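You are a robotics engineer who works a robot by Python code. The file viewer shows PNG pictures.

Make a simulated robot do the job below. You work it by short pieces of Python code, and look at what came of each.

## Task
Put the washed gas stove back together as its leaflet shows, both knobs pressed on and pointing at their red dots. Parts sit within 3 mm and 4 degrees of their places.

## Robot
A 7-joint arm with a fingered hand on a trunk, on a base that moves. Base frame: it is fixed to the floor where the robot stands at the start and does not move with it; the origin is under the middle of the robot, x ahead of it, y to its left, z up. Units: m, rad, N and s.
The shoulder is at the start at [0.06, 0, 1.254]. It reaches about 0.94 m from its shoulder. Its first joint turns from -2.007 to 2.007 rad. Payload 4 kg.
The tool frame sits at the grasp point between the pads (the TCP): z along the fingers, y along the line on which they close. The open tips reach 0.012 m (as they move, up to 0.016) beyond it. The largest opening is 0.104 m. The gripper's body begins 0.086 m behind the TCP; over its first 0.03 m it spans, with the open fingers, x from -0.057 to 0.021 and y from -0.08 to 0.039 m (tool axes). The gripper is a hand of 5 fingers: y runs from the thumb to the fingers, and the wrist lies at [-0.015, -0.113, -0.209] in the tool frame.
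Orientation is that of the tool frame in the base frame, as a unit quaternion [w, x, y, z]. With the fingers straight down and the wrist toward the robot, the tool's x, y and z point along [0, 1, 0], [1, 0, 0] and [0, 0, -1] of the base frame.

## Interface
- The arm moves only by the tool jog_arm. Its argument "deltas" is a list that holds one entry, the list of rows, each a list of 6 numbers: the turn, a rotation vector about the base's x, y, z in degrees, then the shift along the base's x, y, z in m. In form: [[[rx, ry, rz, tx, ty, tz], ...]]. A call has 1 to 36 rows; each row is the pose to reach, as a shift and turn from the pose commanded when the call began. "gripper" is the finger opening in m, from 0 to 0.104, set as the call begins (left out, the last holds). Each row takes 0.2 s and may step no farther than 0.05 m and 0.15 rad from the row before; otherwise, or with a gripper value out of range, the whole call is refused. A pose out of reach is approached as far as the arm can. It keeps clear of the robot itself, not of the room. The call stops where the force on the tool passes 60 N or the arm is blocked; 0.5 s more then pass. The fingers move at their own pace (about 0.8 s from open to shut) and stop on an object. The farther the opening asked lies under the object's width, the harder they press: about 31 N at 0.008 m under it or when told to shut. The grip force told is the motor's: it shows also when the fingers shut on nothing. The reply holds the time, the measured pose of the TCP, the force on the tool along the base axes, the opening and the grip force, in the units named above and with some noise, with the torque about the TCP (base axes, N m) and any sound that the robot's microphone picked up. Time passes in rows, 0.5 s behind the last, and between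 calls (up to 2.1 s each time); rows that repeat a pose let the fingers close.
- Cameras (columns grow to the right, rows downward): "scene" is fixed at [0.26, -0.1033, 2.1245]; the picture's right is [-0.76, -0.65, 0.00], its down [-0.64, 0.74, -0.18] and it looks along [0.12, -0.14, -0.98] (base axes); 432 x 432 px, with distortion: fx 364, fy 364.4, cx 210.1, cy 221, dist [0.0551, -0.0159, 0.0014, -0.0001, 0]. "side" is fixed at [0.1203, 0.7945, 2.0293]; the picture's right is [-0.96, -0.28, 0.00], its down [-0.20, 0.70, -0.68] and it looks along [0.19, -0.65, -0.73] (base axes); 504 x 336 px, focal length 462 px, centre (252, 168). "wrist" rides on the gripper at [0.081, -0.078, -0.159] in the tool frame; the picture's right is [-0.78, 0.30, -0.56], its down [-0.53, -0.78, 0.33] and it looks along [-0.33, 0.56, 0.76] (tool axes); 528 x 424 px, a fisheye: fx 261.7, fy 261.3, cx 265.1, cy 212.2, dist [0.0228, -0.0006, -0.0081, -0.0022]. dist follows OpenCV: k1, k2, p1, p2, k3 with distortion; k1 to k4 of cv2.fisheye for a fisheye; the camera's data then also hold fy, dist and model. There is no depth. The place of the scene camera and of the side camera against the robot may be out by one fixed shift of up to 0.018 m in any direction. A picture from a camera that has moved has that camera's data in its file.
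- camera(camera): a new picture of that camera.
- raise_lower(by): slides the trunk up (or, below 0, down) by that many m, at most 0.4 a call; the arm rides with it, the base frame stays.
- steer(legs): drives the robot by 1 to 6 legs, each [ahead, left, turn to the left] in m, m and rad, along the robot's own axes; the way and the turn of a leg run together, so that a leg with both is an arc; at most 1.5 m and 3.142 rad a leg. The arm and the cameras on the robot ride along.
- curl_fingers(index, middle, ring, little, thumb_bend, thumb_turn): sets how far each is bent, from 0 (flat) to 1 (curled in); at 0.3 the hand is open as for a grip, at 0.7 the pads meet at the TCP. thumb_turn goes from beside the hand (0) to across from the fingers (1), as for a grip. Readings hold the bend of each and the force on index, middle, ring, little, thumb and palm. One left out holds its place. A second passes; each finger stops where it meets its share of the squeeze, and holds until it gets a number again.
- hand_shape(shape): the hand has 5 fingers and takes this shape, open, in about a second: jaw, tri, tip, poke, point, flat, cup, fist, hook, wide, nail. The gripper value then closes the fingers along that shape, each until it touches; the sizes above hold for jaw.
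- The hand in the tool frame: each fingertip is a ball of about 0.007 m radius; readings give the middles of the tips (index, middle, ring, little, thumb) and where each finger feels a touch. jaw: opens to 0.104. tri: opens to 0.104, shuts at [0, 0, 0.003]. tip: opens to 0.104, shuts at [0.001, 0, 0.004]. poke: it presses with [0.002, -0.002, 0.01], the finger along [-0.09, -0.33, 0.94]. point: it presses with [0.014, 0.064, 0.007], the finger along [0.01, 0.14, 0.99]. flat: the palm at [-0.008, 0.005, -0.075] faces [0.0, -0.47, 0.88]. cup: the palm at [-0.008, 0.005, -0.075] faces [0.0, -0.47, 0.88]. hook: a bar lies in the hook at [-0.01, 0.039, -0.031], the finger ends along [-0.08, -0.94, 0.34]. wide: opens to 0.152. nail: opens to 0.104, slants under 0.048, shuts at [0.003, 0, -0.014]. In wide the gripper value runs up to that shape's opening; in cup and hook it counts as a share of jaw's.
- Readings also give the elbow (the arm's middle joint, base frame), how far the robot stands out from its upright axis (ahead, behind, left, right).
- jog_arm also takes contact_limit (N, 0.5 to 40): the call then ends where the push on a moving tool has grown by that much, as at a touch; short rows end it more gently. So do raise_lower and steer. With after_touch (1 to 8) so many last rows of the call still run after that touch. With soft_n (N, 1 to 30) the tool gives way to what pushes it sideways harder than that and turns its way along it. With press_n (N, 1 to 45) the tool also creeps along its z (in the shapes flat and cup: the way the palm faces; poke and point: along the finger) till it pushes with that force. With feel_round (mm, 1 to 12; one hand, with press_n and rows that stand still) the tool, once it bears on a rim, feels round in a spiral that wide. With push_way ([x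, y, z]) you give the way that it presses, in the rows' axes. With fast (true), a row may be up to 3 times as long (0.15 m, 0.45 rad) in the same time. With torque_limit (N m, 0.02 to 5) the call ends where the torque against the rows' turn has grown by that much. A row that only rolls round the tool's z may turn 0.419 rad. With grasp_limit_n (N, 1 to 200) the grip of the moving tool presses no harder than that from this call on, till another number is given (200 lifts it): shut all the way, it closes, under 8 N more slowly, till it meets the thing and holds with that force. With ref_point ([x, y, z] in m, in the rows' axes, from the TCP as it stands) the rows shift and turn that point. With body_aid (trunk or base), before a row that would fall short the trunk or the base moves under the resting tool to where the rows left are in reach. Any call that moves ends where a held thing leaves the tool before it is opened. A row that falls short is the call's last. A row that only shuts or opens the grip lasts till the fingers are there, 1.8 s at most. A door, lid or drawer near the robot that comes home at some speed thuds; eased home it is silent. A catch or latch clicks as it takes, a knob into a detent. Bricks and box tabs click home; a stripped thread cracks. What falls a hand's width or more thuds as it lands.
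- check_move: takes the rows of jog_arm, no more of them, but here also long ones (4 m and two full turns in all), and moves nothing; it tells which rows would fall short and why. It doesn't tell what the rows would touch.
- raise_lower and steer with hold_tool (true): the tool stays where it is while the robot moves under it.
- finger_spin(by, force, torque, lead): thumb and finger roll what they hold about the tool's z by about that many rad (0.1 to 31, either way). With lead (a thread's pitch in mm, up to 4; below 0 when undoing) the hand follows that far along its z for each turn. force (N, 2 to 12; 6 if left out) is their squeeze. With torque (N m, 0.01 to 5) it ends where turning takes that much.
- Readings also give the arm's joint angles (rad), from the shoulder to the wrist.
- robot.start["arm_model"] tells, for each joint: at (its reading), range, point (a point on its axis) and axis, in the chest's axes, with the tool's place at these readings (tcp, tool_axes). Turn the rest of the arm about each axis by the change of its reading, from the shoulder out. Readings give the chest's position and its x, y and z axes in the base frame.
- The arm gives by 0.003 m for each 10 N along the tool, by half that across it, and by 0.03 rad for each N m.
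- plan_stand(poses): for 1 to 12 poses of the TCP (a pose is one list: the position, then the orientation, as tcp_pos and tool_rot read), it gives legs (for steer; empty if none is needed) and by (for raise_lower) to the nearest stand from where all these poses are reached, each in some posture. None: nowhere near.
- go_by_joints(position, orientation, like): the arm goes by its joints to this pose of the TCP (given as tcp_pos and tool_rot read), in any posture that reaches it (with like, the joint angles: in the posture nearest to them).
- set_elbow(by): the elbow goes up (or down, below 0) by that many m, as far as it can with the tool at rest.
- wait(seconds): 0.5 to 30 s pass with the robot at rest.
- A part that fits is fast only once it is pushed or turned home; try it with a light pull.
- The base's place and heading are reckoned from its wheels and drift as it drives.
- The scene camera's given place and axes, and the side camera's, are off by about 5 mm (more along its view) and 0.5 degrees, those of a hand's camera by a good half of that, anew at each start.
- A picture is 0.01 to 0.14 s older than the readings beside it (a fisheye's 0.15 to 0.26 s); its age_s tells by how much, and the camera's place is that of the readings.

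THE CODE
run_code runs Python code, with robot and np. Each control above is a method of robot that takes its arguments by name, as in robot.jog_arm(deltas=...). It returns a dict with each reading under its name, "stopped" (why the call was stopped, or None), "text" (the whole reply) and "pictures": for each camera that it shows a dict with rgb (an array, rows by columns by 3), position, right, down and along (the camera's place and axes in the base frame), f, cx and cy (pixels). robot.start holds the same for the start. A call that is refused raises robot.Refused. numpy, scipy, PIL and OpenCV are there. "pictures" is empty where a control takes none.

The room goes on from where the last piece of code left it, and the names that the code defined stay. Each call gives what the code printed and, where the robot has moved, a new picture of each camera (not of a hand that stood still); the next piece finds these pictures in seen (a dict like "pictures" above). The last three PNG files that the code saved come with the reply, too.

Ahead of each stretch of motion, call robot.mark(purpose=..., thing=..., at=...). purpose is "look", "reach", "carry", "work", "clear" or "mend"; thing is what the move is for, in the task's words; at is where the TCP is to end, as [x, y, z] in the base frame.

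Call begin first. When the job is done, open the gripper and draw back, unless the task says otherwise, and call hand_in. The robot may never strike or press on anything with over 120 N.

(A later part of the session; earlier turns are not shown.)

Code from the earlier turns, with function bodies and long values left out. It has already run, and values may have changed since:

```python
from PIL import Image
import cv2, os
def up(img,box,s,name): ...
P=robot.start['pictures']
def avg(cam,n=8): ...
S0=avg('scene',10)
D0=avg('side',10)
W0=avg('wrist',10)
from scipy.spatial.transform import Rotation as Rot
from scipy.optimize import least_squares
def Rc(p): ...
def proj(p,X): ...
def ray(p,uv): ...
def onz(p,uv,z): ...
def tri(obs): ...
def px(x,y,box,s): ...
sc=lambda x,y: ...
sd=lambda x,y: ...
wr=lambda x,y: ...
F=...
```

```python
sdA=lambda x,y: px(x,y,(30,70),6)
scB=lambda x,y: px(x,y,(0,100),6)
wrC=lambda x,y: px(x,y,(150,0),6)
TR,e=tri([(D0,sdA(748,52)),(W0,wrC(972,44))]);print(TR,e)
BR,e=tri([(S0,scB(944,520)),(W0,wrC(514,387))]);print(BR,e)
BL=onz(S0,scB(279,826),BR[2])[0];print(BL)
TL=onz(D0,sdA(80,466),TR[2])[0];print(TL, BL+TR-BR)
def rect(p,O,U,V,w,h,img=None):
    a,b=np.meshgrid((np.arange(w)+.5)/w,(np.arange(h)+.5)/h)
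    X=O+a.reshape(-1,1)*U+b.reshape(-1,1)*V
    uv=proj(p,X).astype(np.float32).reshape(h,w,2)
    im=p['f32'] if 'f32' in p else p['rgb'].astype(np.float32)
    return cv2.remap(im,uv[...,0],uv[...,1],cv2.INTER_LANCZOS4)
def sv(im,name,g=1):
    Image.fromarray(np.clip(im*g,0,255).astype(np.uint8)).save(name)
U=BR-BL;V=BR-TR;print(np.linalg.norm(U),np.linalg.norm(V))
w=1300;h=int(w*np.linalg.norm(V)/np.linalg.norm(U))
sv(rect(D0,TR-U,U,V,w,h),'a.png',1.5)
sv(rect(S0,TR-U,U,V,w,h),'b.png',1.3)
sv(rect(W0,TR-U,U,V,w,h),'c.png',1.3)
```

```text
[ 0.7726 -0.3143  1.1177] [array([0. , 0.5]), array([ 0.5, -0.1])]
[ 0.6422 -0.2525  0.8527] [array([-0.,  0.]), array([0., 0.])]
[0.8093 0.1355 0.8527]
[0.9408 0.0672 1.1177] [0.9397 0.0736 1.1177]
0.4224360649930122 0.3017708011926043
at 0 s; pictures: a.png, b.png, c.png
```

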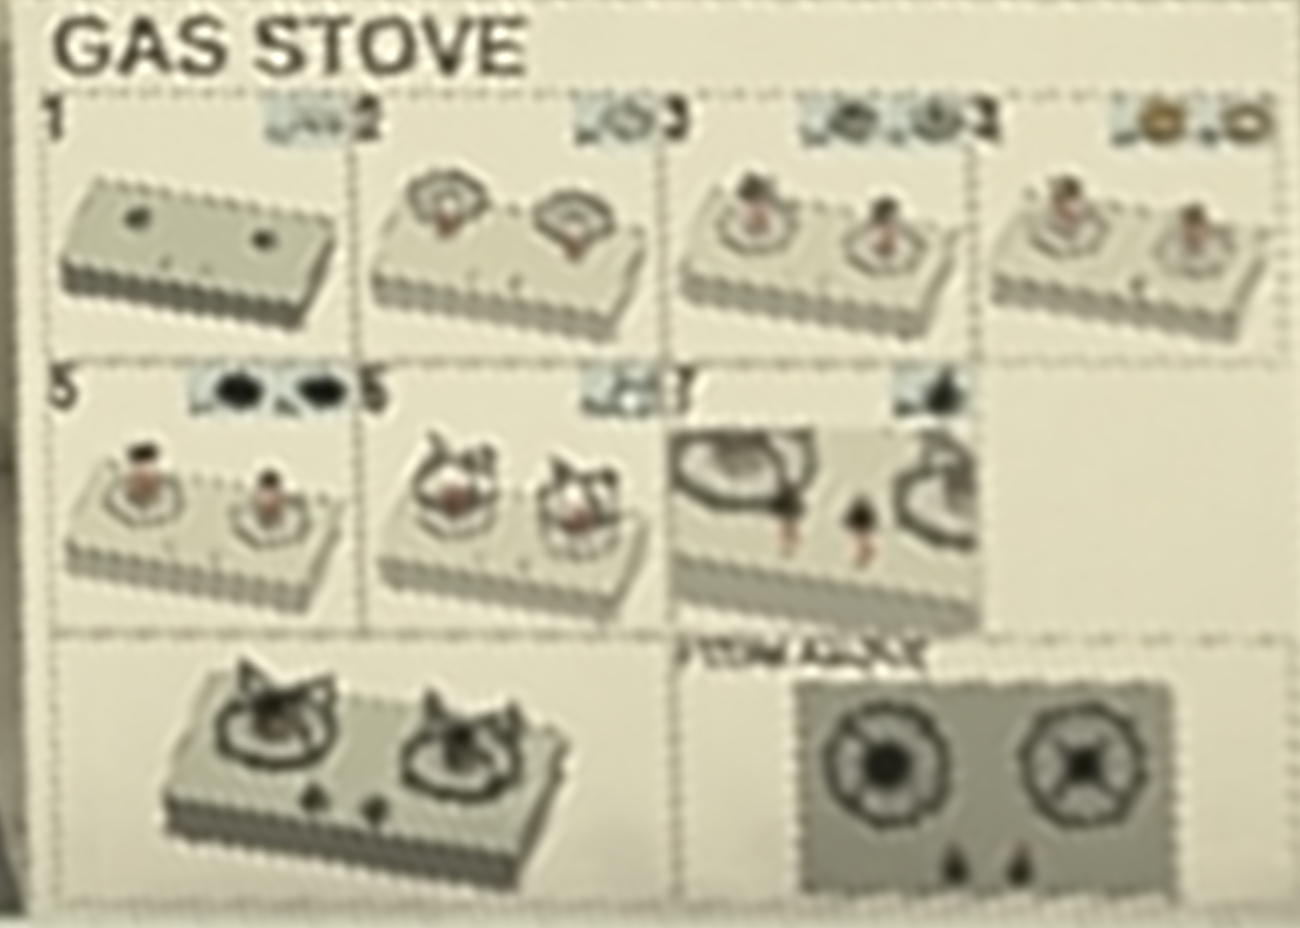

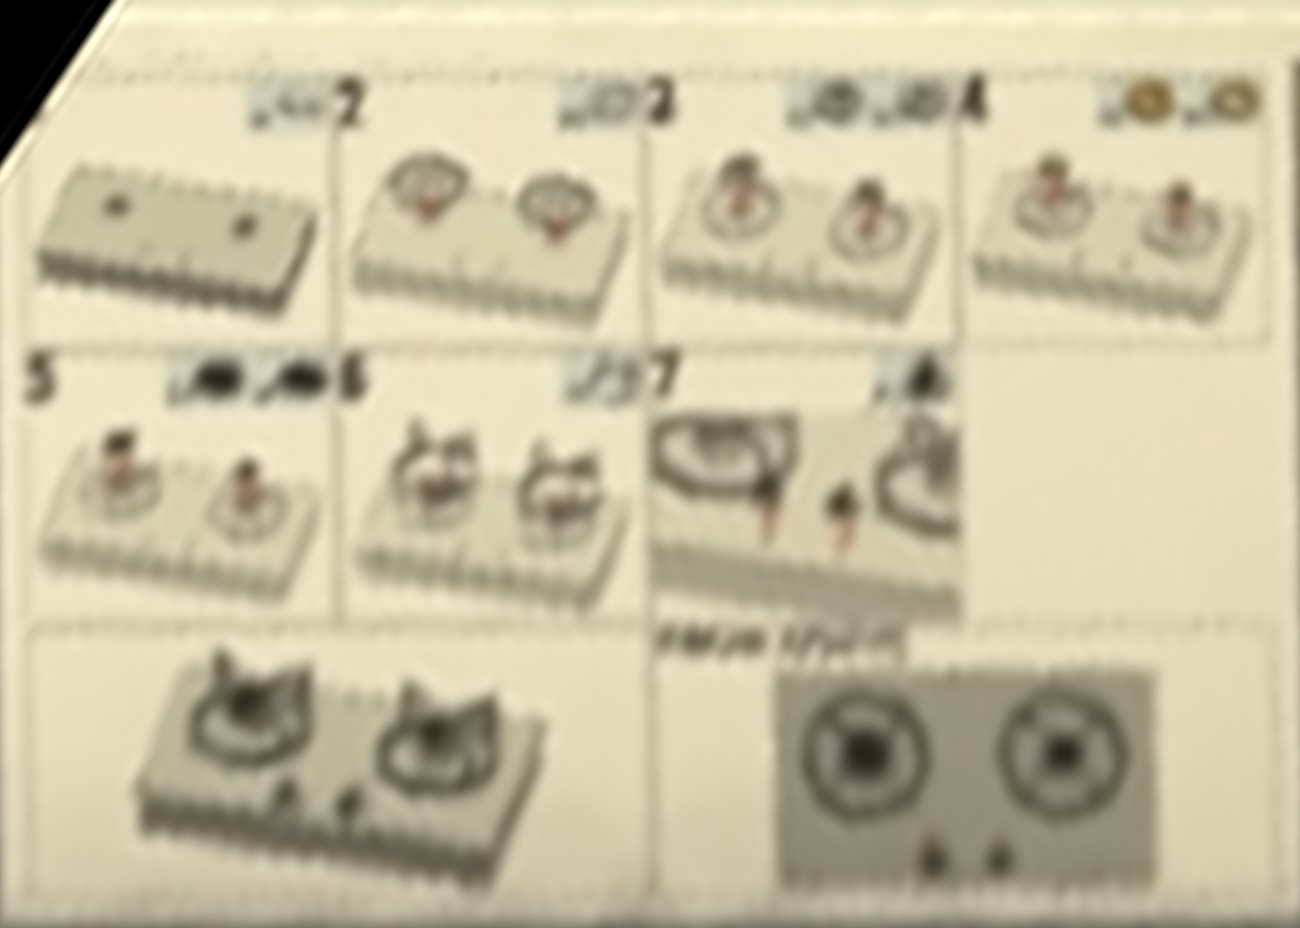

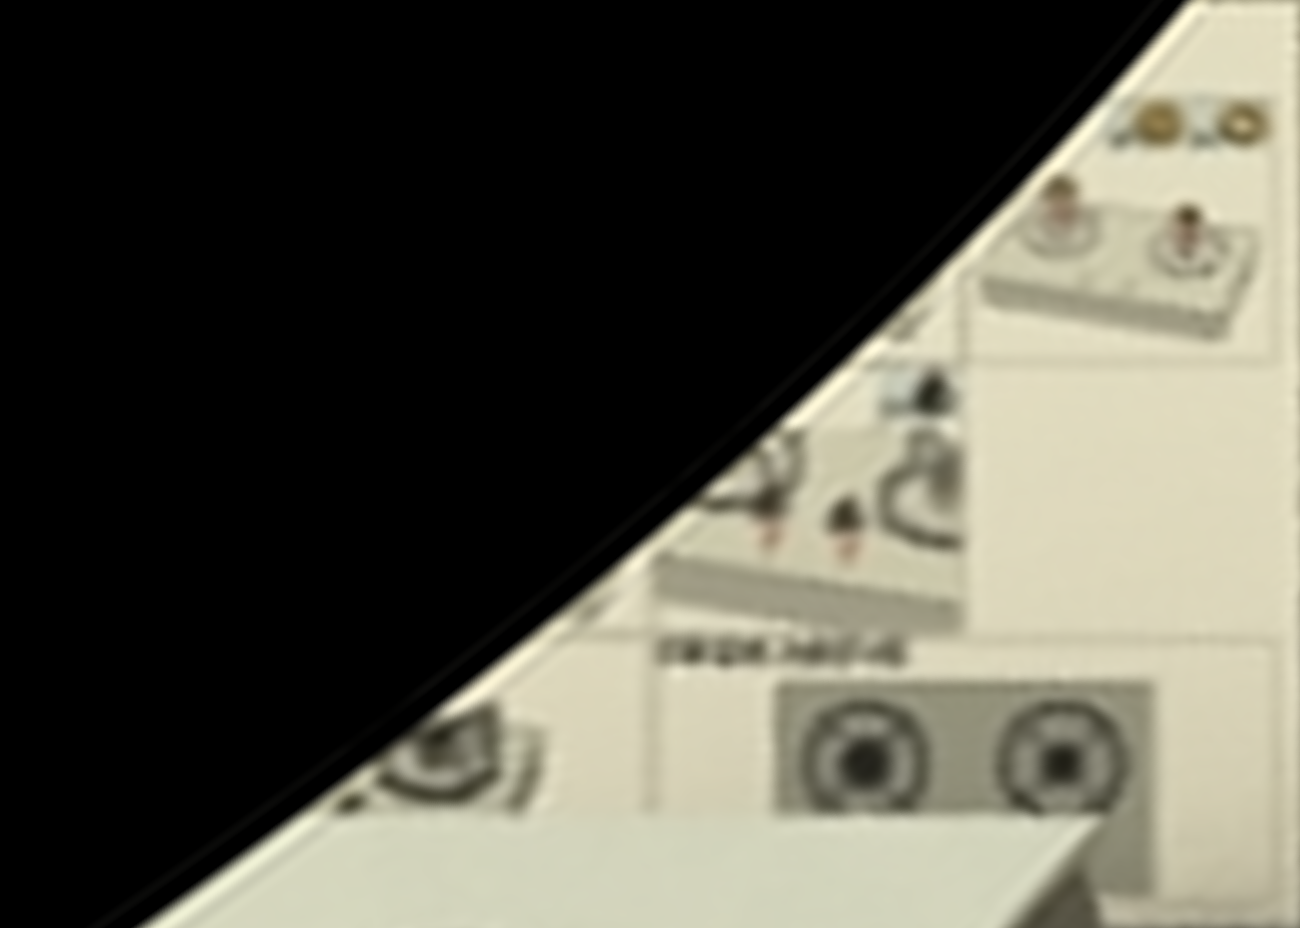

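```python
A0=np.radians(-22.5); uu=np.array([np.cos(A0),np.sin(A0),0]); vv=np.array([-np.sin(A0),np.cos(A0),0])
def uvz(X): X=np.atleast_2d(X); return np.stack([X@uu,X@vv,X[:,2]],1)
print('counter edge',uvz(onz(S0,[sc(1032,632),sc(500,895),[100,329]],0.853)))
print('counter back corner',uvz(onz(S0,[sc(683,10)],0.853)))
print('leg floor',uvz(onz(W0,[wr(465,768),wr(838,880),wr(790,905),wr(985,915),wr(680,1050)],0)))
print('floor scene',uvz(onz(S0,[[385,112],[432,140],[432,300]],0)))
print('base corners',onz(W0,[wr(150,442),wr(250,510),wr(277,640),wr(215,755),wr(95,778)],0.2))
X,e=tri([(S0,px(1203,45,(130,0),5)),(D0,sd(640,0))]);print(uvz(X),e)
for z in (1.35,1.4,1.45,1.5,1.55):
    print(z,uvz(onz(S0,[[0,172],[200,87]],z))[:,0],uvz(onz(D0,[sd(0,322),sd(600,3)],z))[:,0])
AM=robot.start['arm_model']
q0=np.array(AM['at']);PT=np.array(AM['point']);AX=np.array(AM['axis']);AX/=np.linalg.norm(AX,axis=1,keepdims=True)
RG=np.array(AM['range'])
def fk(q,full=False):
    R=np.eye(3);t=np.zeros(3);pts=[]
    for i in range(7):
        pts.append(R@PT[i]+t)
        Ri=Rot.from_rotvec(AX[i]*(q[i]-q0[i])).as_matrix()
        t=t+R@(PT[i]-Ri@PT[i]);R=R@Ri
    p=R@np.array(AM['tcp'])+t;Rt=R@np.array(AM['tool_axes']).T
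    return (p,Rt,np.array(pts)) if full else (p,Rt)
print(fk(q0,True))
for k,o in F.items(): print(k,uvz(tri(o)[0])[0])
print('knobA',uvz(onz(S0,sc(615,718),0.862)),'knobB',uvz(onz(S0,sc(693,160),0.862)))
print('supA',uvz(onz(S0,sc(535,533),0.862)),'supB',uvz(onz(S0,sc(702,342),0.862)))
```

```text
counter edge [[ 0.3364 -0.6075  0.853 ]
 [ 0.3397 -0.1809  0.853 ]
 [ 0.3282  0.3909  0.853 ]]
counter back corner [[ 0.8752 -0.6202  0.853 ]]
leg floor [[ 0.3492 -0.5914  0.    ]
 [ 0.8673 -1.5778  0.    ]
 [ 0.7016 -1.4689  0.    ]
 [ 1.2468 -2.3725  0.    ]
 [ 0.2168 -1.438   0.    ]]
floor scene [[ 0.756  -1.4476  0.    ]
 [ 0.4713 -1.6008  0.    ]
 [-0.3291 -1.0805  0.    ]]
base corners [[ 0.2554  0.1353  0.2   ]
 [ 0.2612 -0.0899  0.2   ]
 [ 0.0999 -0.249   0.2   ]
 [-0.1129 -0.2502  0.2   ]
 [-0.2515 -0.0965  0.2   ]]
[[ 0.8012 -0.5042  1.2782]] [array([-75.5,   8.2]), array([ 45.2, -21.2])]
1.35 [0.7111 0.6985] [0.7701 0.7537]
1.4 [0.6833 0.6715] [0.6992 0.684 ]
1.45 [0.6554 0.6444] [0.6283 0.6144]
1.5 [0.6276 0.6174] [0.5574 0.5447]
1.55 [0.5997 0.5904] [0.4866 0.475 ]
(array([-0.0137, -0.407 , -0.1068]), array([[ 0.0005,  1.    , -0.0002],
       [ 1.    , -0.0005, -0.0007],
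       [-0.0007, -0.0002, -1.    ]]), array([[ 0.0603,  0.0011, -0.0999],
       [ 0.0603,  0.0012,  0.0001],
       [ 0.0674, -0.0612,  0.0843],
       [ 0.0839, -0.2067,  0.2807],
       [ 0.0164, -0.2755,  0.2237],
       [-0.1271, -0.4218,  0.1025],
       [-0.085 , -0.4218,  0.0466]]))
boardBL [ 0.7984 -0.0551  0.8574]
boardFL [ 0.3617 -0.0557  0.8557]
boardFR [ 0.3641 -0.598   0.8531]
boardBR [ 0.8051 -0.5983  0.8552]
stoveBR [0.6285 0.0261 0.934 ]
stoveFR [0.3579 0.0313 0.9354]
stoveFL [0.3678 0.5086 0.9386]
stoveBL [0.6323 0.5033 0.9418]
cupR [0.5234 0.1409 0.9533]
cupL [0.5303 0.3889 0.9548]
capS [ 0.4205 -0.094   0.8687]
capL [ 0.4066 -0.1814  0.8683]
trayA [ 0.5661 -0.1378  0.8602]
trayB [ 0.4498 -0.5039  0.8591]
ringL [ 0.6944 -0.1399  0.8676]
ringS [ 0.7553 -0.4498  0.869 ]
baseL [ 0.7365 -0.2462  0.8841]
baseS [ 0.7051 -0.3608  0.8885]
knobA [[ 0.4137 -0.3109  0.862 ]] knobB [[ 0.761  -0.5644  0.862 ]]
supA [[ 0.5591 -0.3244  0.862 ]] supB [[ 0.6324 -0.5015  0.862 ]]
at 0 s; pictures: none, as the robot has not moved
```

```python
def show(r):
    print('t',r.get('time_s'),'stop',r.get('stopped'),'| pos',np.array(r['tcp_pos']),'F',r['ft_force'],'T',r['ft_torque'],'w',r['grip_width'],'gf',r['grip_force'])
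tgt=0.003*uu-0.20*vv
th=A0; c,s=np.cos(-th/2),np.sin(-th/2)
d=tgt[:2]-np.array([0.002,-0.0031])
leg=np.array([c*d[0]-s*d[1],s*d[0]+c*d[1]])/np.sinc(th/2/np.pi)
print(leg)
robot.mark(purpose='reach',thing='drip tray',at=[0.47,-0.344,0.87])
r=robot.steer(legs=[[float(leg[0]),float(leg[1]),float(th)]])
print(r['text'])
for k,p in r['pictures'].items(): print(k,p['position'],p['along'])
```

```text
[-0.0389 -0.1953]
time_s: 2.0
tcp_pos: [-0.2464, -0.5559, 1.1467]
tool_rot: [-0.001, 0.833, 0.553, 0.002]
ft_force: [0.4, 0.8, -0.2]
ft_torque: [-0.02, -0.05, -0.03]
grip_width: 0.1037
grip_force: 0.1
shape: jaw
bend: [0.3, 0.3, 0.3, 0.3, 0.3, 0.97]
finger forces: [0.0, 0.0, 0.0, 0.1, 0.1, 0.1]
fingertips: [[0.0057, 0.058, 0.0033], [-0.0109, 0.0592, 0.0044], [-0.0284, 0.0589, -0.0003], [-0.0429, 0.0563, -0.0189], [0.0, -0.058, 0.0022]]
joint angles: [1.459, 0.644, -0.733, 1.653, -2.211, -1.527, 0.665]
elbow: [-0.0768, -0.4064, 1.5363]
trunk travel left (down, up): [-0.834, 0.156]
robot x, y, heading: [-0.0739, -0.181, -0.399]
stands out: [0.276, 0.276, 0.276, 0.48]
chest position: [-0.076, -0.185, 1.2547]
chest axes: [[0.9217, -0.3879, 0.0004], [0.3879, 0.9217, 0.0012], [-0.0008, -0.001, 1.0]]
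at 2 s; pictures: scene, wrist, side
```

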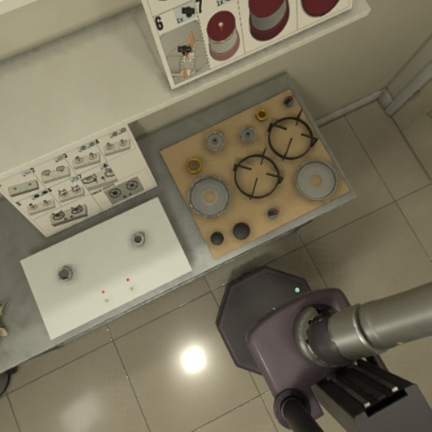

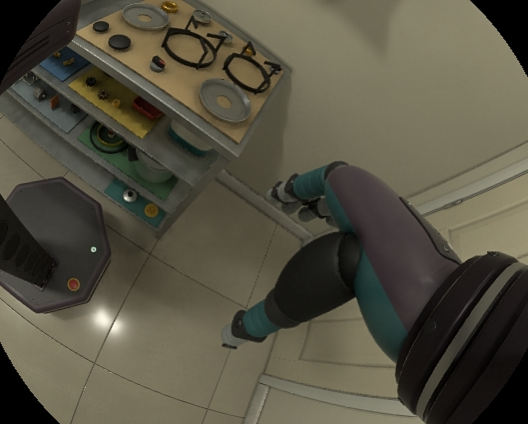

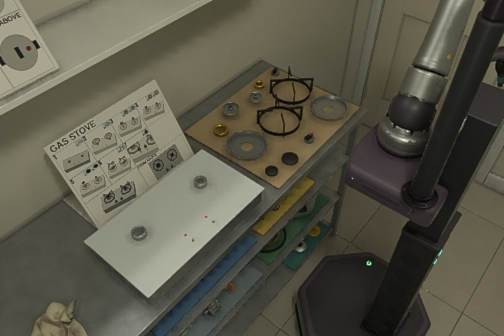

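```python
def B(u,v,z): return u*uu+v*vv+np.array([0,0,z])
def Rd(yawdeg):
    a=np.radians(yawdeg)+A0
    y=np.array([np.cos(a),np.sin(a),0]);z=np.array([0,0,-1.]);return np.stack([np.cross(y,z),y,z],1)
def q2R(q): return Rot.from_quat([q[1],q[2],q[3],q[0]]).as_matrix()
def R2q(R): x,y,z,w=Rot.from_matrix(R).as_quat(); return [float(w),float(x),float(y),float(z)]
def yawof(R): return np.degrees(np.arctan2(R[:,1]@vv,R[:,1]@uu))
ST={'r':r,'p':np.array(r['tcp_pos']),'R':Rd(yawof(q2R(r['tool_rot'])))}
def mkpath(wps,p0=None,R0=None,vmax=0.045,wmax=0.13,blend=0.04,ease=True):
    """waypoints [(p,R)] -> list of poses, corners rounded, eased ends"""
    p0=ST['p'] if p0 is None else p0; R0=ST['R'] if R0 is None else R0
    Ps=[p0]+[np.asarray(w[0],float) for w in wps]; Rs=[R0]
    for w in wps: Rs.append(Rs[-1] if w[1] is None else w[1])
    rv=[np.zeros(3)]
    for i in range(1,len(Rs)): rv.append(rv[-1]+Rot.from_matrix(Rs[i]@Rs[i-1].T).as_rotvec())
    k=vmax/wmax
    Z=np.array([np.r_[p,k*x] for p,x in zip(Ps,rv)])
    dn=lambda d: max(np.linalg.norm(d[:3]),np.linalg.norm(d[3:]))
    pts=[Z[0]]
    for i in range(1,len(Z)-1):
        a=Z[i-1]-Z[i];b=Z[i+1]-Z[i];la,lb=dn(a),dn(b)
        if la<1e-9 or lb<1e-9: continue
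        bl=min(blend,0.45*la,0.45*lb);Aa=Z[i]+a/la*bl;Bb=Z[i]+b/lb*bl
        for t in np.linspace(0,1,12): pts.append((1-t)**2*Aa+2*t*(1-t)*Z[i]+t*t*Bb)
    pts.append(Z[-1]);pts=np.array(pts)
    s=np.r_[0,np.cumsum([dn(d) for d in np.diff(pts,axis=0)])];L=s[-1]
    n=max(1,int(np.ceil(L/vmax)))
    while True:
        w=np.ones(n)
        if ease and n>=3: w[0]=0.55;w[-1]=0.4
        if ease and n>=6: w[-2]=0.75
        st=w/w.sum()*L
        if st.max()<=vmax+1e-9: break
        n+=1
    ss=np.cumsum(st)
    out=np.stack([np.interp(ss,s,pts[:,j]) for j in range(6)],1) if L>1e-9 else Z[-1:]
    poses=[(o[:3],Rot.from_rotvec(o[3:]/k).as_matrix()@R0) for o in out]
    poses[-1]=(Ps[-1],Rs[-1])
    return poses
def rows(poses):
    return [[float(x) for x in np.r_[np.degrees(Rot.from_matrix(R@ST['R'].T).as_rotvec()),p-ST['p']]] for p,R in poses]
def chk(wps,**k):
    r=robot.check_move(deltas=[rows(mkpath(wps,**k))]); print(r['text']); return r
LOG=[]
def rep(r):
    ST['r']=r; R=q2R(r['tool_rot']); p=np.array(r['tcp_pos'])
    print('t',r['time_s'],'stop:',r['stopped'],'| uvz',uvz(p)[0],'yaw %.1f'%yawof(R),'tilt',np.round(np.degrees(uvz(R[:,2])[0][:2]),2),'err mm',np.round(1000*uvz(p-ST['p'])[0],1))
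    print('   F',np.round(uvz(np.array(r['ft_force']))[0],1),'T',np.round(uvz(np.array(r['ft_torque']))[0],2),'w',r['grip_width'],'gf',r['grip_force'],'ff',r['finger forces'],'q',r['joint angles'])
    known=('time_s','tcp_pos','tool_rot','ft_force','ft_torque','grip_width','grip_force','shape','bend','finger forces','fingertips','joint angles','elbow','trunk travel','robot x','stands out','chest')
    for l in r['text'].split('\n'):
        if l and not l.startswith(known): print('   >>',l)
def jog(poses,**kw):
    r=robot.jog_arm(deltas=[rows(poses)],**kw)
    if r['stopped'] is None and not any(k in kw for k in('press_n','soft_n')):
        ST['p'],ST['R']=poses[-1][0].copy(),poses[-1][1].copy()
    else:
        ST['p']=np.array(r['tcp_pos']); ST['R']=q2R(r['tool_rot'])
    rep(r); LOG.append(r); return r
def go(wps,hold=0,vmax=0.045,wmax=0.13,blend=0.04,ease=True,**kw):
    ps=mkpath(wps,vmax=vmax,wmax=wmax,blend=blend,ease=ease); ps+= [ps[-1]]*hold
    return jog(ps,**kw)
VIEWS={}
def snap(name,n=6):
    ims=[];ps=[];rs=[]
    for i in range(n):
        r=robot.camera(camera='wrist');p=r['pictures']['wrist'];ims.append(p['rgb'].astype(np.float32));ps.append(p);rs.append(r)
    q=dict(ps[-1]);q['f32']=np.mean(ims,0);q['rgb']=np.clip(q['f32']+.5,0,255).astype(np.uint8)
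    for k in('position','right','down','along'): q[k]=np.mean([p[k] for p in ps],0)
    q['r']=ST['r'];q['rs']=rs[-1]
    VIEWS[name]=q;return q
W1=snap('w1');print(W1['rs'].keys(),W1['rs']['text'],W1['position'])
print(uvz(ST['p']),yawof(ST['R']))
chk([(B(0.40,-0.36,1.06),Rd(15)),(B(0.566,-0.138,0.95),Rd(45)),(B(0.566,-0.138,0.86),None),(B(0.566,-0.138,1.02),None),(B(0.53,0.389,1.02),None)],vmax=0.09,wmax=0.3)
```

```text
dict_keys(['stopped', 'text', 'taken', 'pictures']) taken [-0.2871 -0.4507  1.3065]
[[-0.0149 -0.6079  1.1467]] -0.34244200968580035
every row is in reach
fingertips at the last pose, as now bent (base frame): [[0.691, 0.186, 1.017], [0.698, 0.171, 1.016], [0.705, 0.155, 1.02], [0.708, 0.141, 1.039], [0.585, 0.136, 1.018]]
at 2 s; pictures: scene, wrist, side
```

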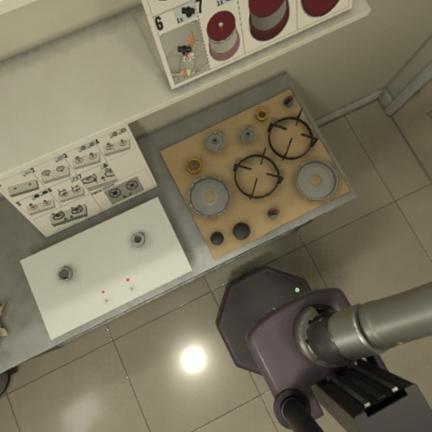

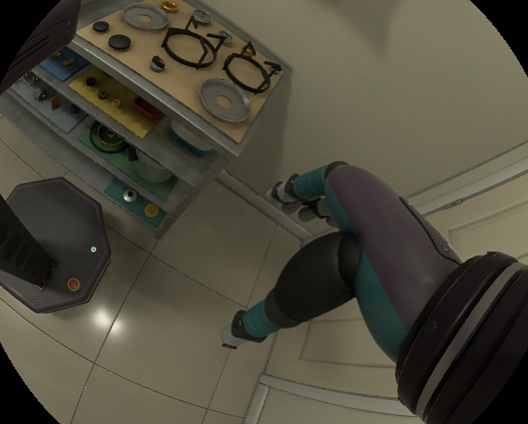

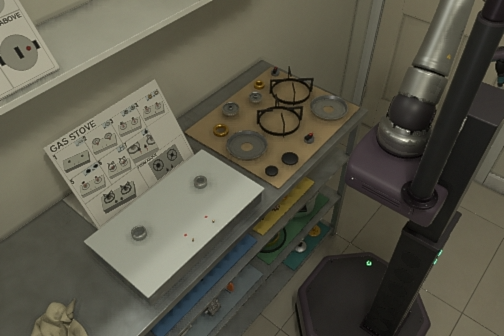

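```python
robot.mark(purpose='reach',thing='drip tray',at=B(0.566,-0.138,0.87).tolist())
r=go([(B(0.46,-0.37,1.0),Rd(15))])
W2=snap('w2')
for i in range(3):
    p=robot.camera(camera='wrist')['pictures']['wrist'];print(p['position'],p['along'])
up(W2['rgb'],(0,0,528,424),2.8,'a.png')
```

```text
t 6.2 stop: None | uvz [ 0.4594 -0.3711  0.9996] yaw 15.1 tilt [-0.16  0.2 ] err mm [-0.6 -1.1 -0.4]
   F [-0.5 -0.4  0.6] T [-0.02 -0.01  0.01] w 0.1038 gf 0.1 ff [0.1, 0.0, 0.1, 0.0, 0.0, 0.1] q [0.492, 0.681, -0.166, 2.044, -1.503, -0.581, 0.766]
   >> joints allow a turn about the tool's z of: [4.363, -5.236]
[ 0.2148 -0.4268  1.1593] [ 0.5079 -0.4026 -0.7615]
[ 0.2148 -0.4268  1.1593] [ 0.5079 -0.4026 -0.7615]
[ 0.2148 -0.4268  1.1593] [ 0.5079 -0.4026 -0.7615]
at 6 s; pictures: scene, wrist, side, a.png
```

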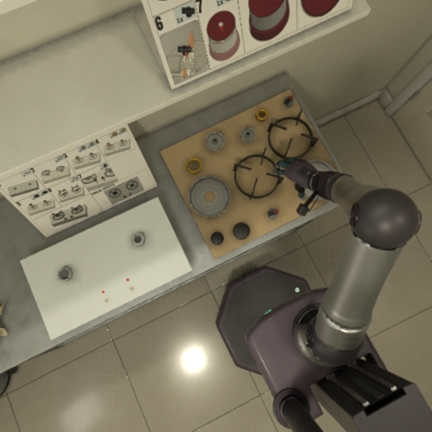

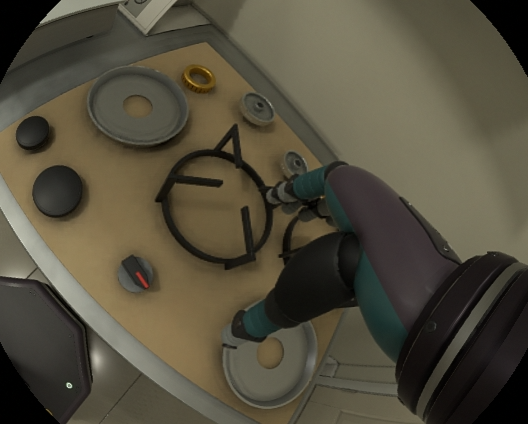

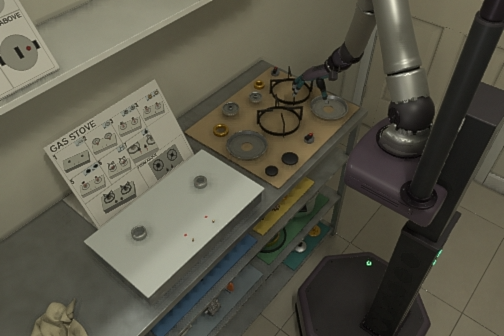

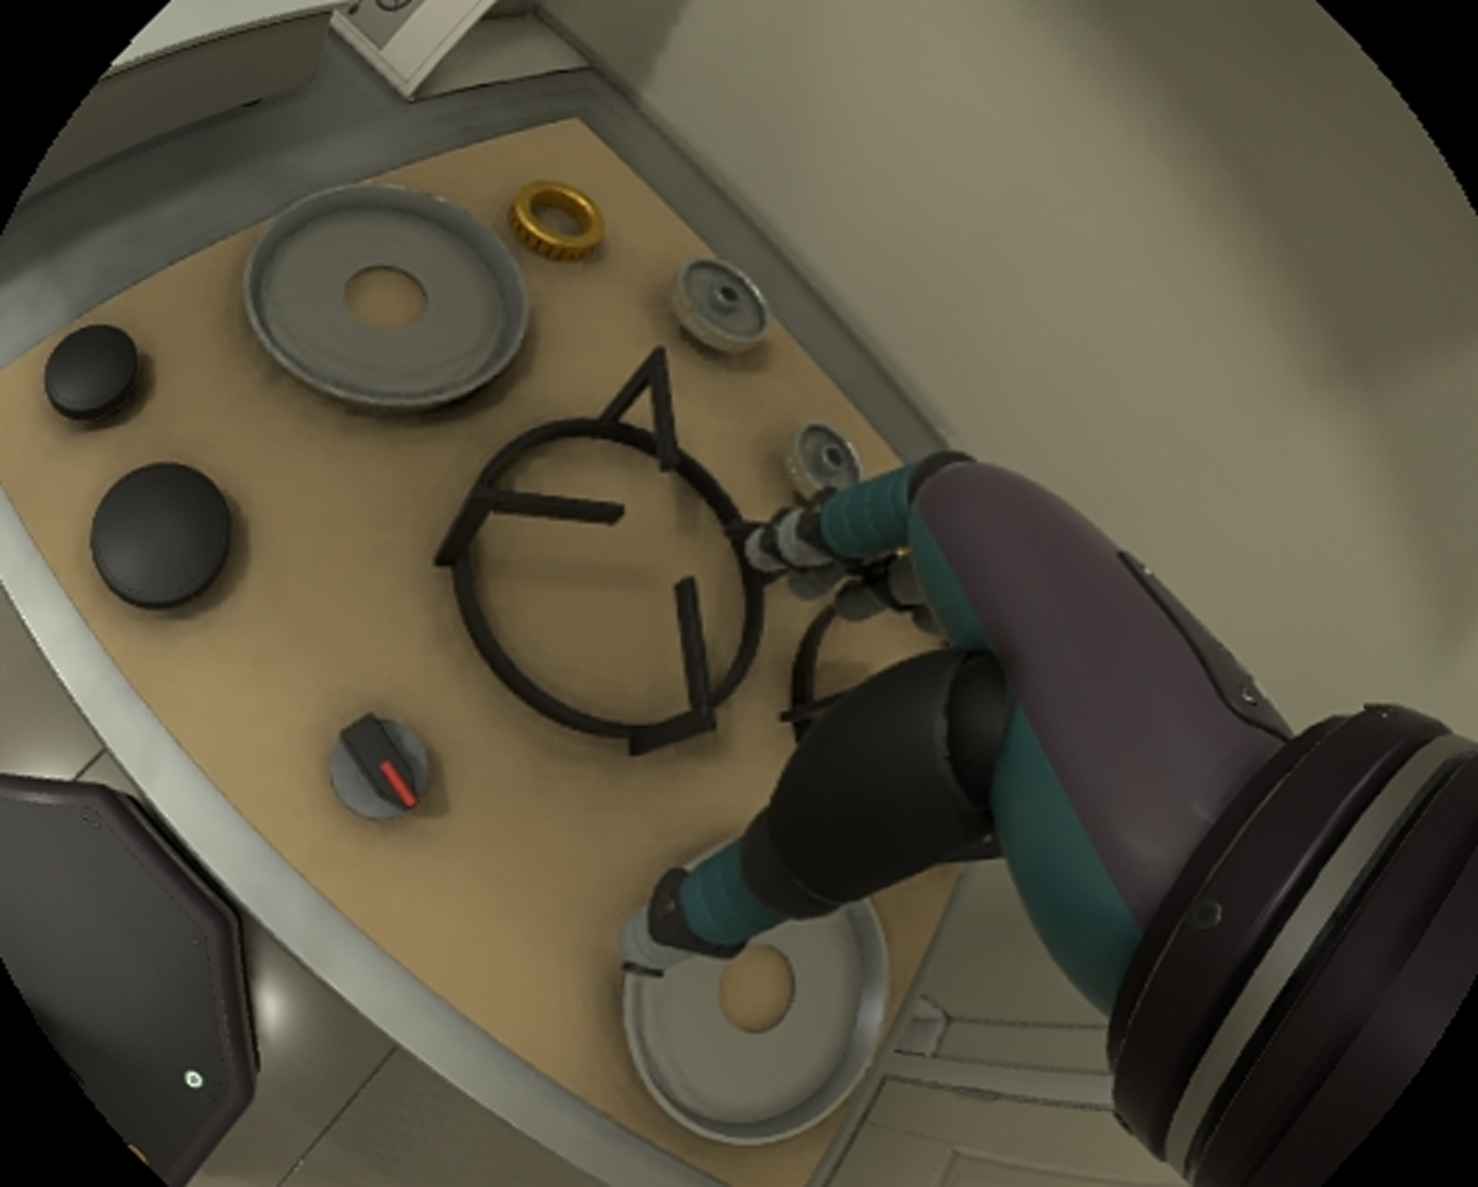

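```python
from scipy.ndimage import map_coordinates, gaussian_filter1d
def circ(c,r,n=72,a0=0,a1=360,N=None):
    a=np.radians(np.linspace(a0,a1,n,endpoint=(a1-a0)<360))
    e1,e2=uu,vv
    if N is not None:
        e1=uu-N*(uu@N);e1/=np.linalg.norm(e1);e2=np.cross(N,e1)
    return np.asarray(c)+r*(np.cos(a)[:,None]*e1+np.sin(a)[:,None]*e2)
def samp(p,uv,ch):
    im=p['f32'] if 'f32' in p else p['rgb'].astype(float)
    g=im@np.asarray(ch,float)
    return map_coordinates(g,[uv[...,1],uv[...,0]],order=3,mode='nearest')
GRAY=(.33,.34,.33); TAN=(1,0,-1)
def edges(p,c,r,ch=GRAY,sign=0,rng=4,a0=0,a1=360,n=90,thr=2,N=None):
    """edge points near a circle; sign +1: channel rises outward"""
    P0=proj(p,circ(c,r,n,a0,a1,N));P1=proj(p,circ(c,r,n,a0+1,a1+1,N));Po=proj(p,circ(c,r*1.02,n,a0,a1,N))
    t=P1-P0;nr=np.stack([t[:,1],-t[:,0]],1);nr/=np.linalg.norm(nr,axis=1,keepdims=True)
    nr*=np.sign(np.sum(nr*(Po-P0),1))[:,None]
    s=np.arange(-rng-1,rng+1.001,.125)
    v=samp(p,P0[:,None,:]+s[None,:,None]*nr[:,None,:],ch)
    d=gaussian_filter1d(v,4,axis=1,order=1)*8
    d=np.abs(d) if sign==0 else d*sign
    d[:,:8]=-1;d[:,-8:]=-1
    i=d.argmax(1);m=d.max(1);ok=(m>thr)&(i>8)&(i<len(s)-9)
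    return (P0+s[i][:,None]*nr)[ok]
def cres(p,E,c,r,N=None):
    N_=np.array([0,0,1.]) if N is None else N
    d=ray(p,E);o=np.asarray(p['position']);t=((c-o)@N_)/(d@N_);X=o+d*t[:,None]
    q=X-c;Xc=c+q/np.linalg.norm(q,axis=1,keepdims=True)*r
    tg=np.cross(N_,q);tg/=np.linalg.norm(tg,axis=1,keepdims=True)
    a=proj(p,Xc);b=proj(p,Xc+tg*1e-4)-a;b/=np.linalg.norm(b,axis=1,keepdims=True)
    return (E-a)[:,0]*b[:,1]-(E-a)[:,1]*b[:,0]
def fitc(obs,c,r,fixz=False,fixr=False,its=(5,2.5,1.5),pr=True,N=None):
    """obs: list of (view, dict of edge options)"""
    c=np.array(c,float)
    for rng in its:
        Es=[edges(p,c,r,rng=rng,N=N,**o) for p,o in obs]
        def un(x): return np.array([x[0],x[1],c[2] if fixz else x[2]]),(r if fixr else x[3])
        def f(x):
            cc,rr=un(x);return np.concatenate([cres(p,E,cc,rr,N) for (p,o),E in zip(obs,Es) if len(E)]+[1e-3*(x-np.r_[c,r])])
        s=least_squares(f,np.r_[c,r],loss='cauchy',f_scale=0.35,x_scale=1e-3);c,r=un(s.x)
    res=f(s.x)[:-4]
    if pr: print('c',uvz(c)[0],'r %.4f'%r,'n',[len(E) for E in Es],'med %.2f'%np.median(np.abs(res)))
    return c,r,Es
def view(p,ctr,half,s,name,curves=(),pts=(),g=1.5):
    c=proj(p,ctr)[0] if len(ctr)==3 else ctr
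    hx,hy=(half,half) if np.isscalar(half) else half
    im=p['f32'] if 'f32' in p else p['rgb'].astype(np.float32)
    x0,y0=int(round(c[0]-hx)),int(round(c[1]-hy))
    X,Y=np.meshgrid(x0+(np.arange(int(2*hx*s))+.5)/s-.5,y0+(np.arange(int(2*hy*s))+.5)/s-.5)
    o=cv2.remap(im,X.astype(np.float32),Y.astype(np.float32),cv2.INTER_CUBIC)
    o=np.ascontiguousarray(np.clip(255*(np.clip(o,0,255)*g/255)**0.8,0,255).astype(np.uint8))
    T=lambda uv:((uv-[x0,y0]+.5)*s-.5)
    cols=[(255,0,0),(0,255,0),(0,120,255),(255,255,0),(255,0,255),(0,255,255)]
    for i,cv in enumerate(curves):
        for q in T(proj(p,cv)): cv2.circle(o,(int(round(q[0])),int(round(q[1]))),1,cols[i%6],-1)
    for E in pts:
        for q in T(np.atleast_2d(E)): cv2.circle(o,(int(round(q[0])),int(round(q[1]))),1,(255,255,255),-1)
    if name: Image.fromarray(o).save(name); print(name,'origin',(x0,y0),'scale',s)
    return o
w2=lambda x,y: px(x,y,(0,0),2.8)
cA=onz(W2,w2(386,298),0.857)[0];print(uvz(cA))
h1=fitc([(W2,dict(ch=TAN,sign=-1)),(W0,dict(ch=TAN,sign=-1))],cA,0.022)
h1=fitc([(W2,dict(ch=TAN,sign=-1))],cA,0.022,fixz=True)
o1=fitc([(W2,dict(ch=TAN,sign=1))],cA+[0,0,0.015],0.072,fixz=True)
view(W2,cA,(65,55),10,'a.png',[circ(*h1[:2]),circ(*o1[:2])])
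view(W2,w2(720,305),(30,30),16,'b.png')
view(W2,w2(380,770),(30,30),16,'c.png')
```

```text
[[ 0.5711 -0.1364  0.857 ]]
c [ 0.5733 -0.1338  0.8532] r 0.0217 n [90, 90] med 0.18
c [ 0.5708 -0.1361  0.857 ] r 0.0217 n [90] med 0.13
c [ 0.5695 -0.137   0.872 ] r 0.0751 n [70] med 0.15
a.png origin (73, 51) scale 10
b.png origin (227, 79) scale 16
c.png origin (105, 245) scale 16
at 6 s; pictures: a.png, b.png, c.png
```

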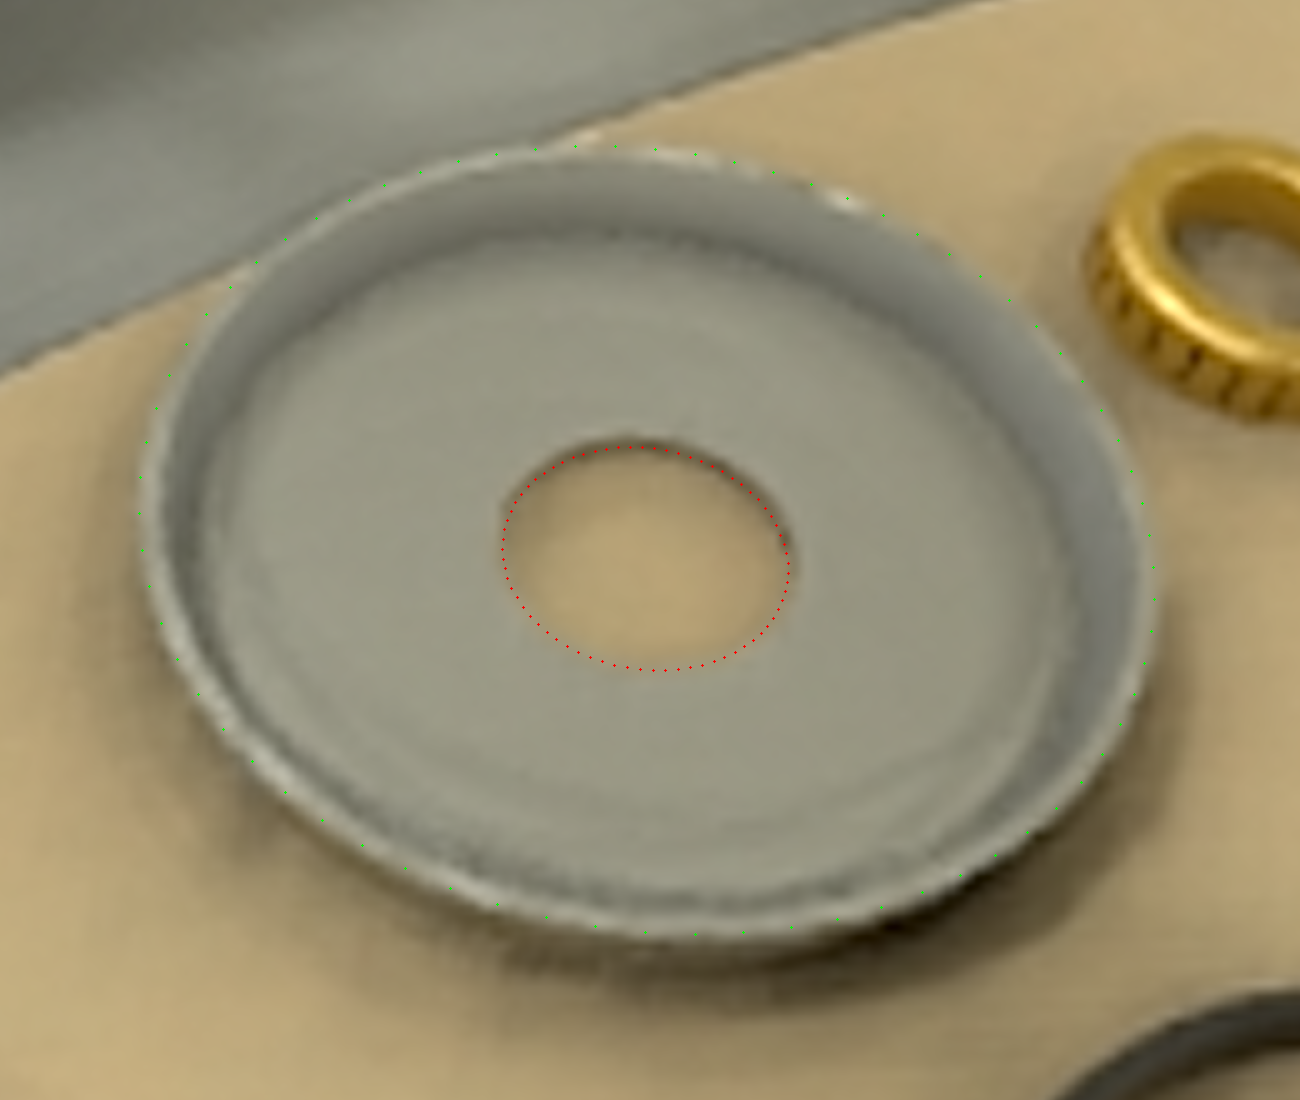

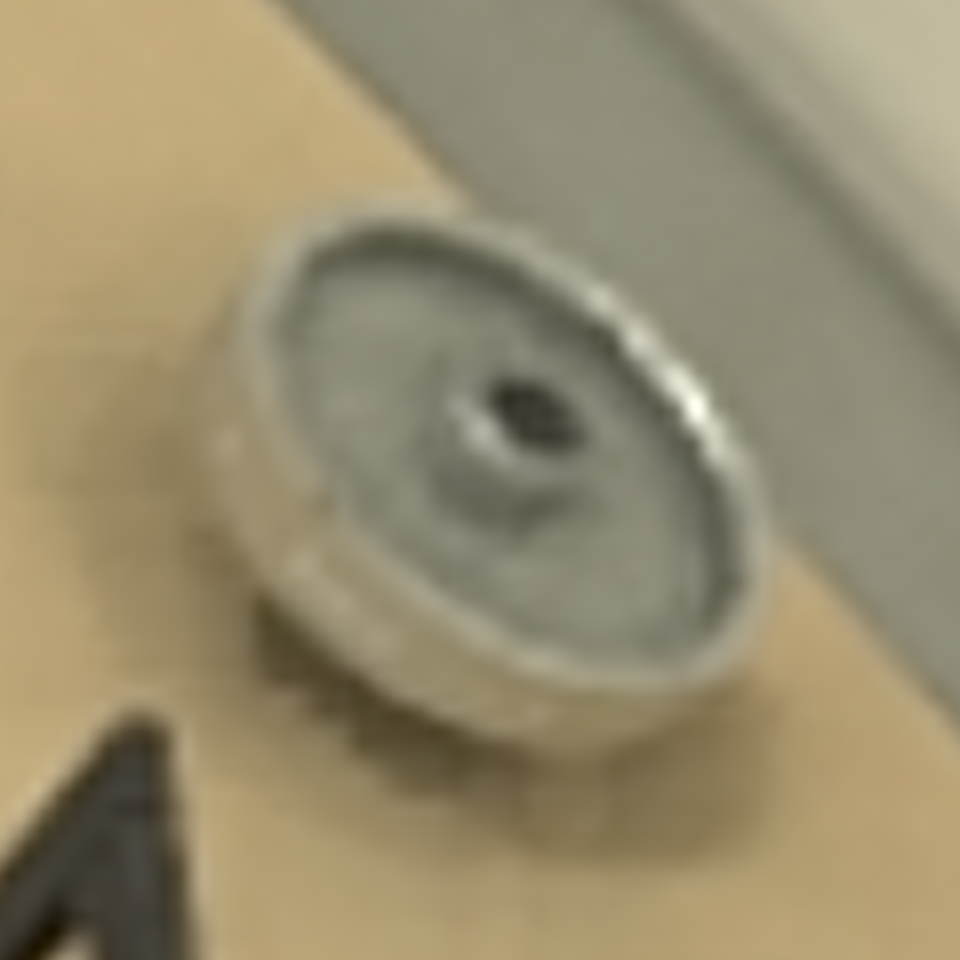

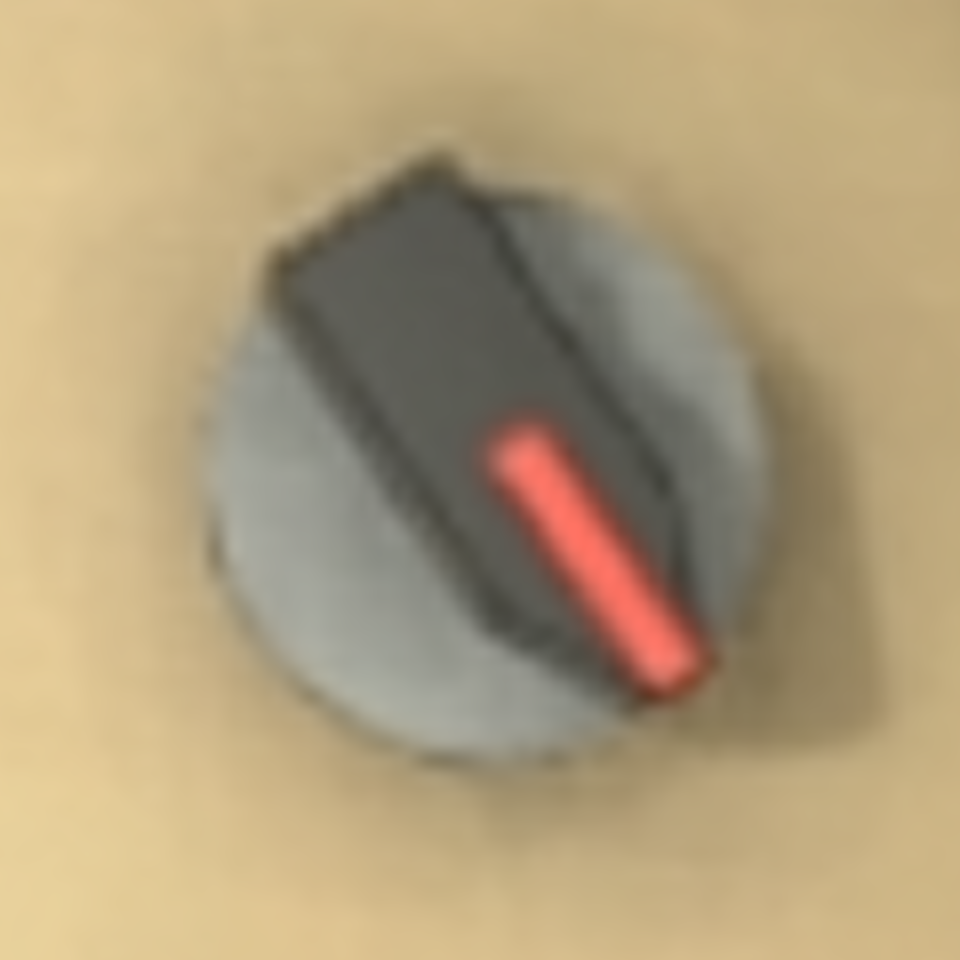

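```python
r=robot.hand_shape(shape='wide');print(r['text'])
r=go([(B(0.555,-0.165,0.97),Rd(42)),(B(0.570,-0.137,0.925),Rd(45))],gripper=0.152)
print(r['fingertips'],r['bend'])
W3=snap('w3')
up(W3['rgb'],(0,0,528,424),2.8,'a.png')
```

```text
time_s: 7.1
tcp_pos: [0.2834, -0.5171, 0.9996]
tool_rot: [-0.002, 0.751, 0.661, 0.0]
ft_force: [-0.1, -0.1, 0.7]
ft_torque: [-0.04, 0.01, -0.03]
grip_width: 0.1496
grip_force: 0.0
shape: wide
bend: [0.14, 0.17, 0.15, 0.05, 0.0, 1.0]
finger forces: [0.0, 0.0, 0.0, 0.1, 0.0, 0.0]
fingertips: [[0.0065, 0.082, -0.0135], [-0.0111, 0.0804, -0.0108], [-0.0283, 0.0805, -0.0143], [-0.0447, 0.0737, -0.0335], [-0.0004, -0.0841, -0.0152]]
joint angles: [0.49, 0.679, -0.166, 2.044, -1.504, -0.581, 0.768]
elbow: [0.1158, -0.3774, 1.5284]
trunk travel left (down, up): [-0.834, 0.156]
robot x, y, heading: [-0.0741, -0.1812, -0.399]
stands out: [0.556, 0.276, 0.276, 0.276]
chest position: [-0.0731, -0.1843, 1.2532]
chest axes: [[0.9217, -0.3879, -0.0013], [0.3879, 0.9217, 0.0001], [0.0011, -0.0006, 1.0]]
t 9.5 stop: None | uvz [ 0.5687 -0.1345  0.9245] yaw 45.1 tilt [-0.29  0.29] err mm [-1.3  2.5 -0.5]
   F [0.6 1.2 0.1] T [-0.01 -0.03  0.01] w 0.1518 gf 0.1 ff [0.0, 0.1, 0.1, 0.0, 0.0, 0.1] q [0.099, 0.976, 0.051, 1.73, -1.555, -0.442, 0.782]
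   >> joints allow a turn about the tool's z of: [4.014, -5.236]
[[0.0067, 0.0828, -0.0148], [-0.0112, 0.083, -0.0132], [-0.0271, 0.0831, -0.0162], [-0.0452, 0.0752, -0.0344], [-0.0004, -0.0841, -0.0152]] [0.14, 0.16, 0.13, 0.02, 0.0, 1.0]
at 9 s; pictures: scene, wrist, side, a.png
```

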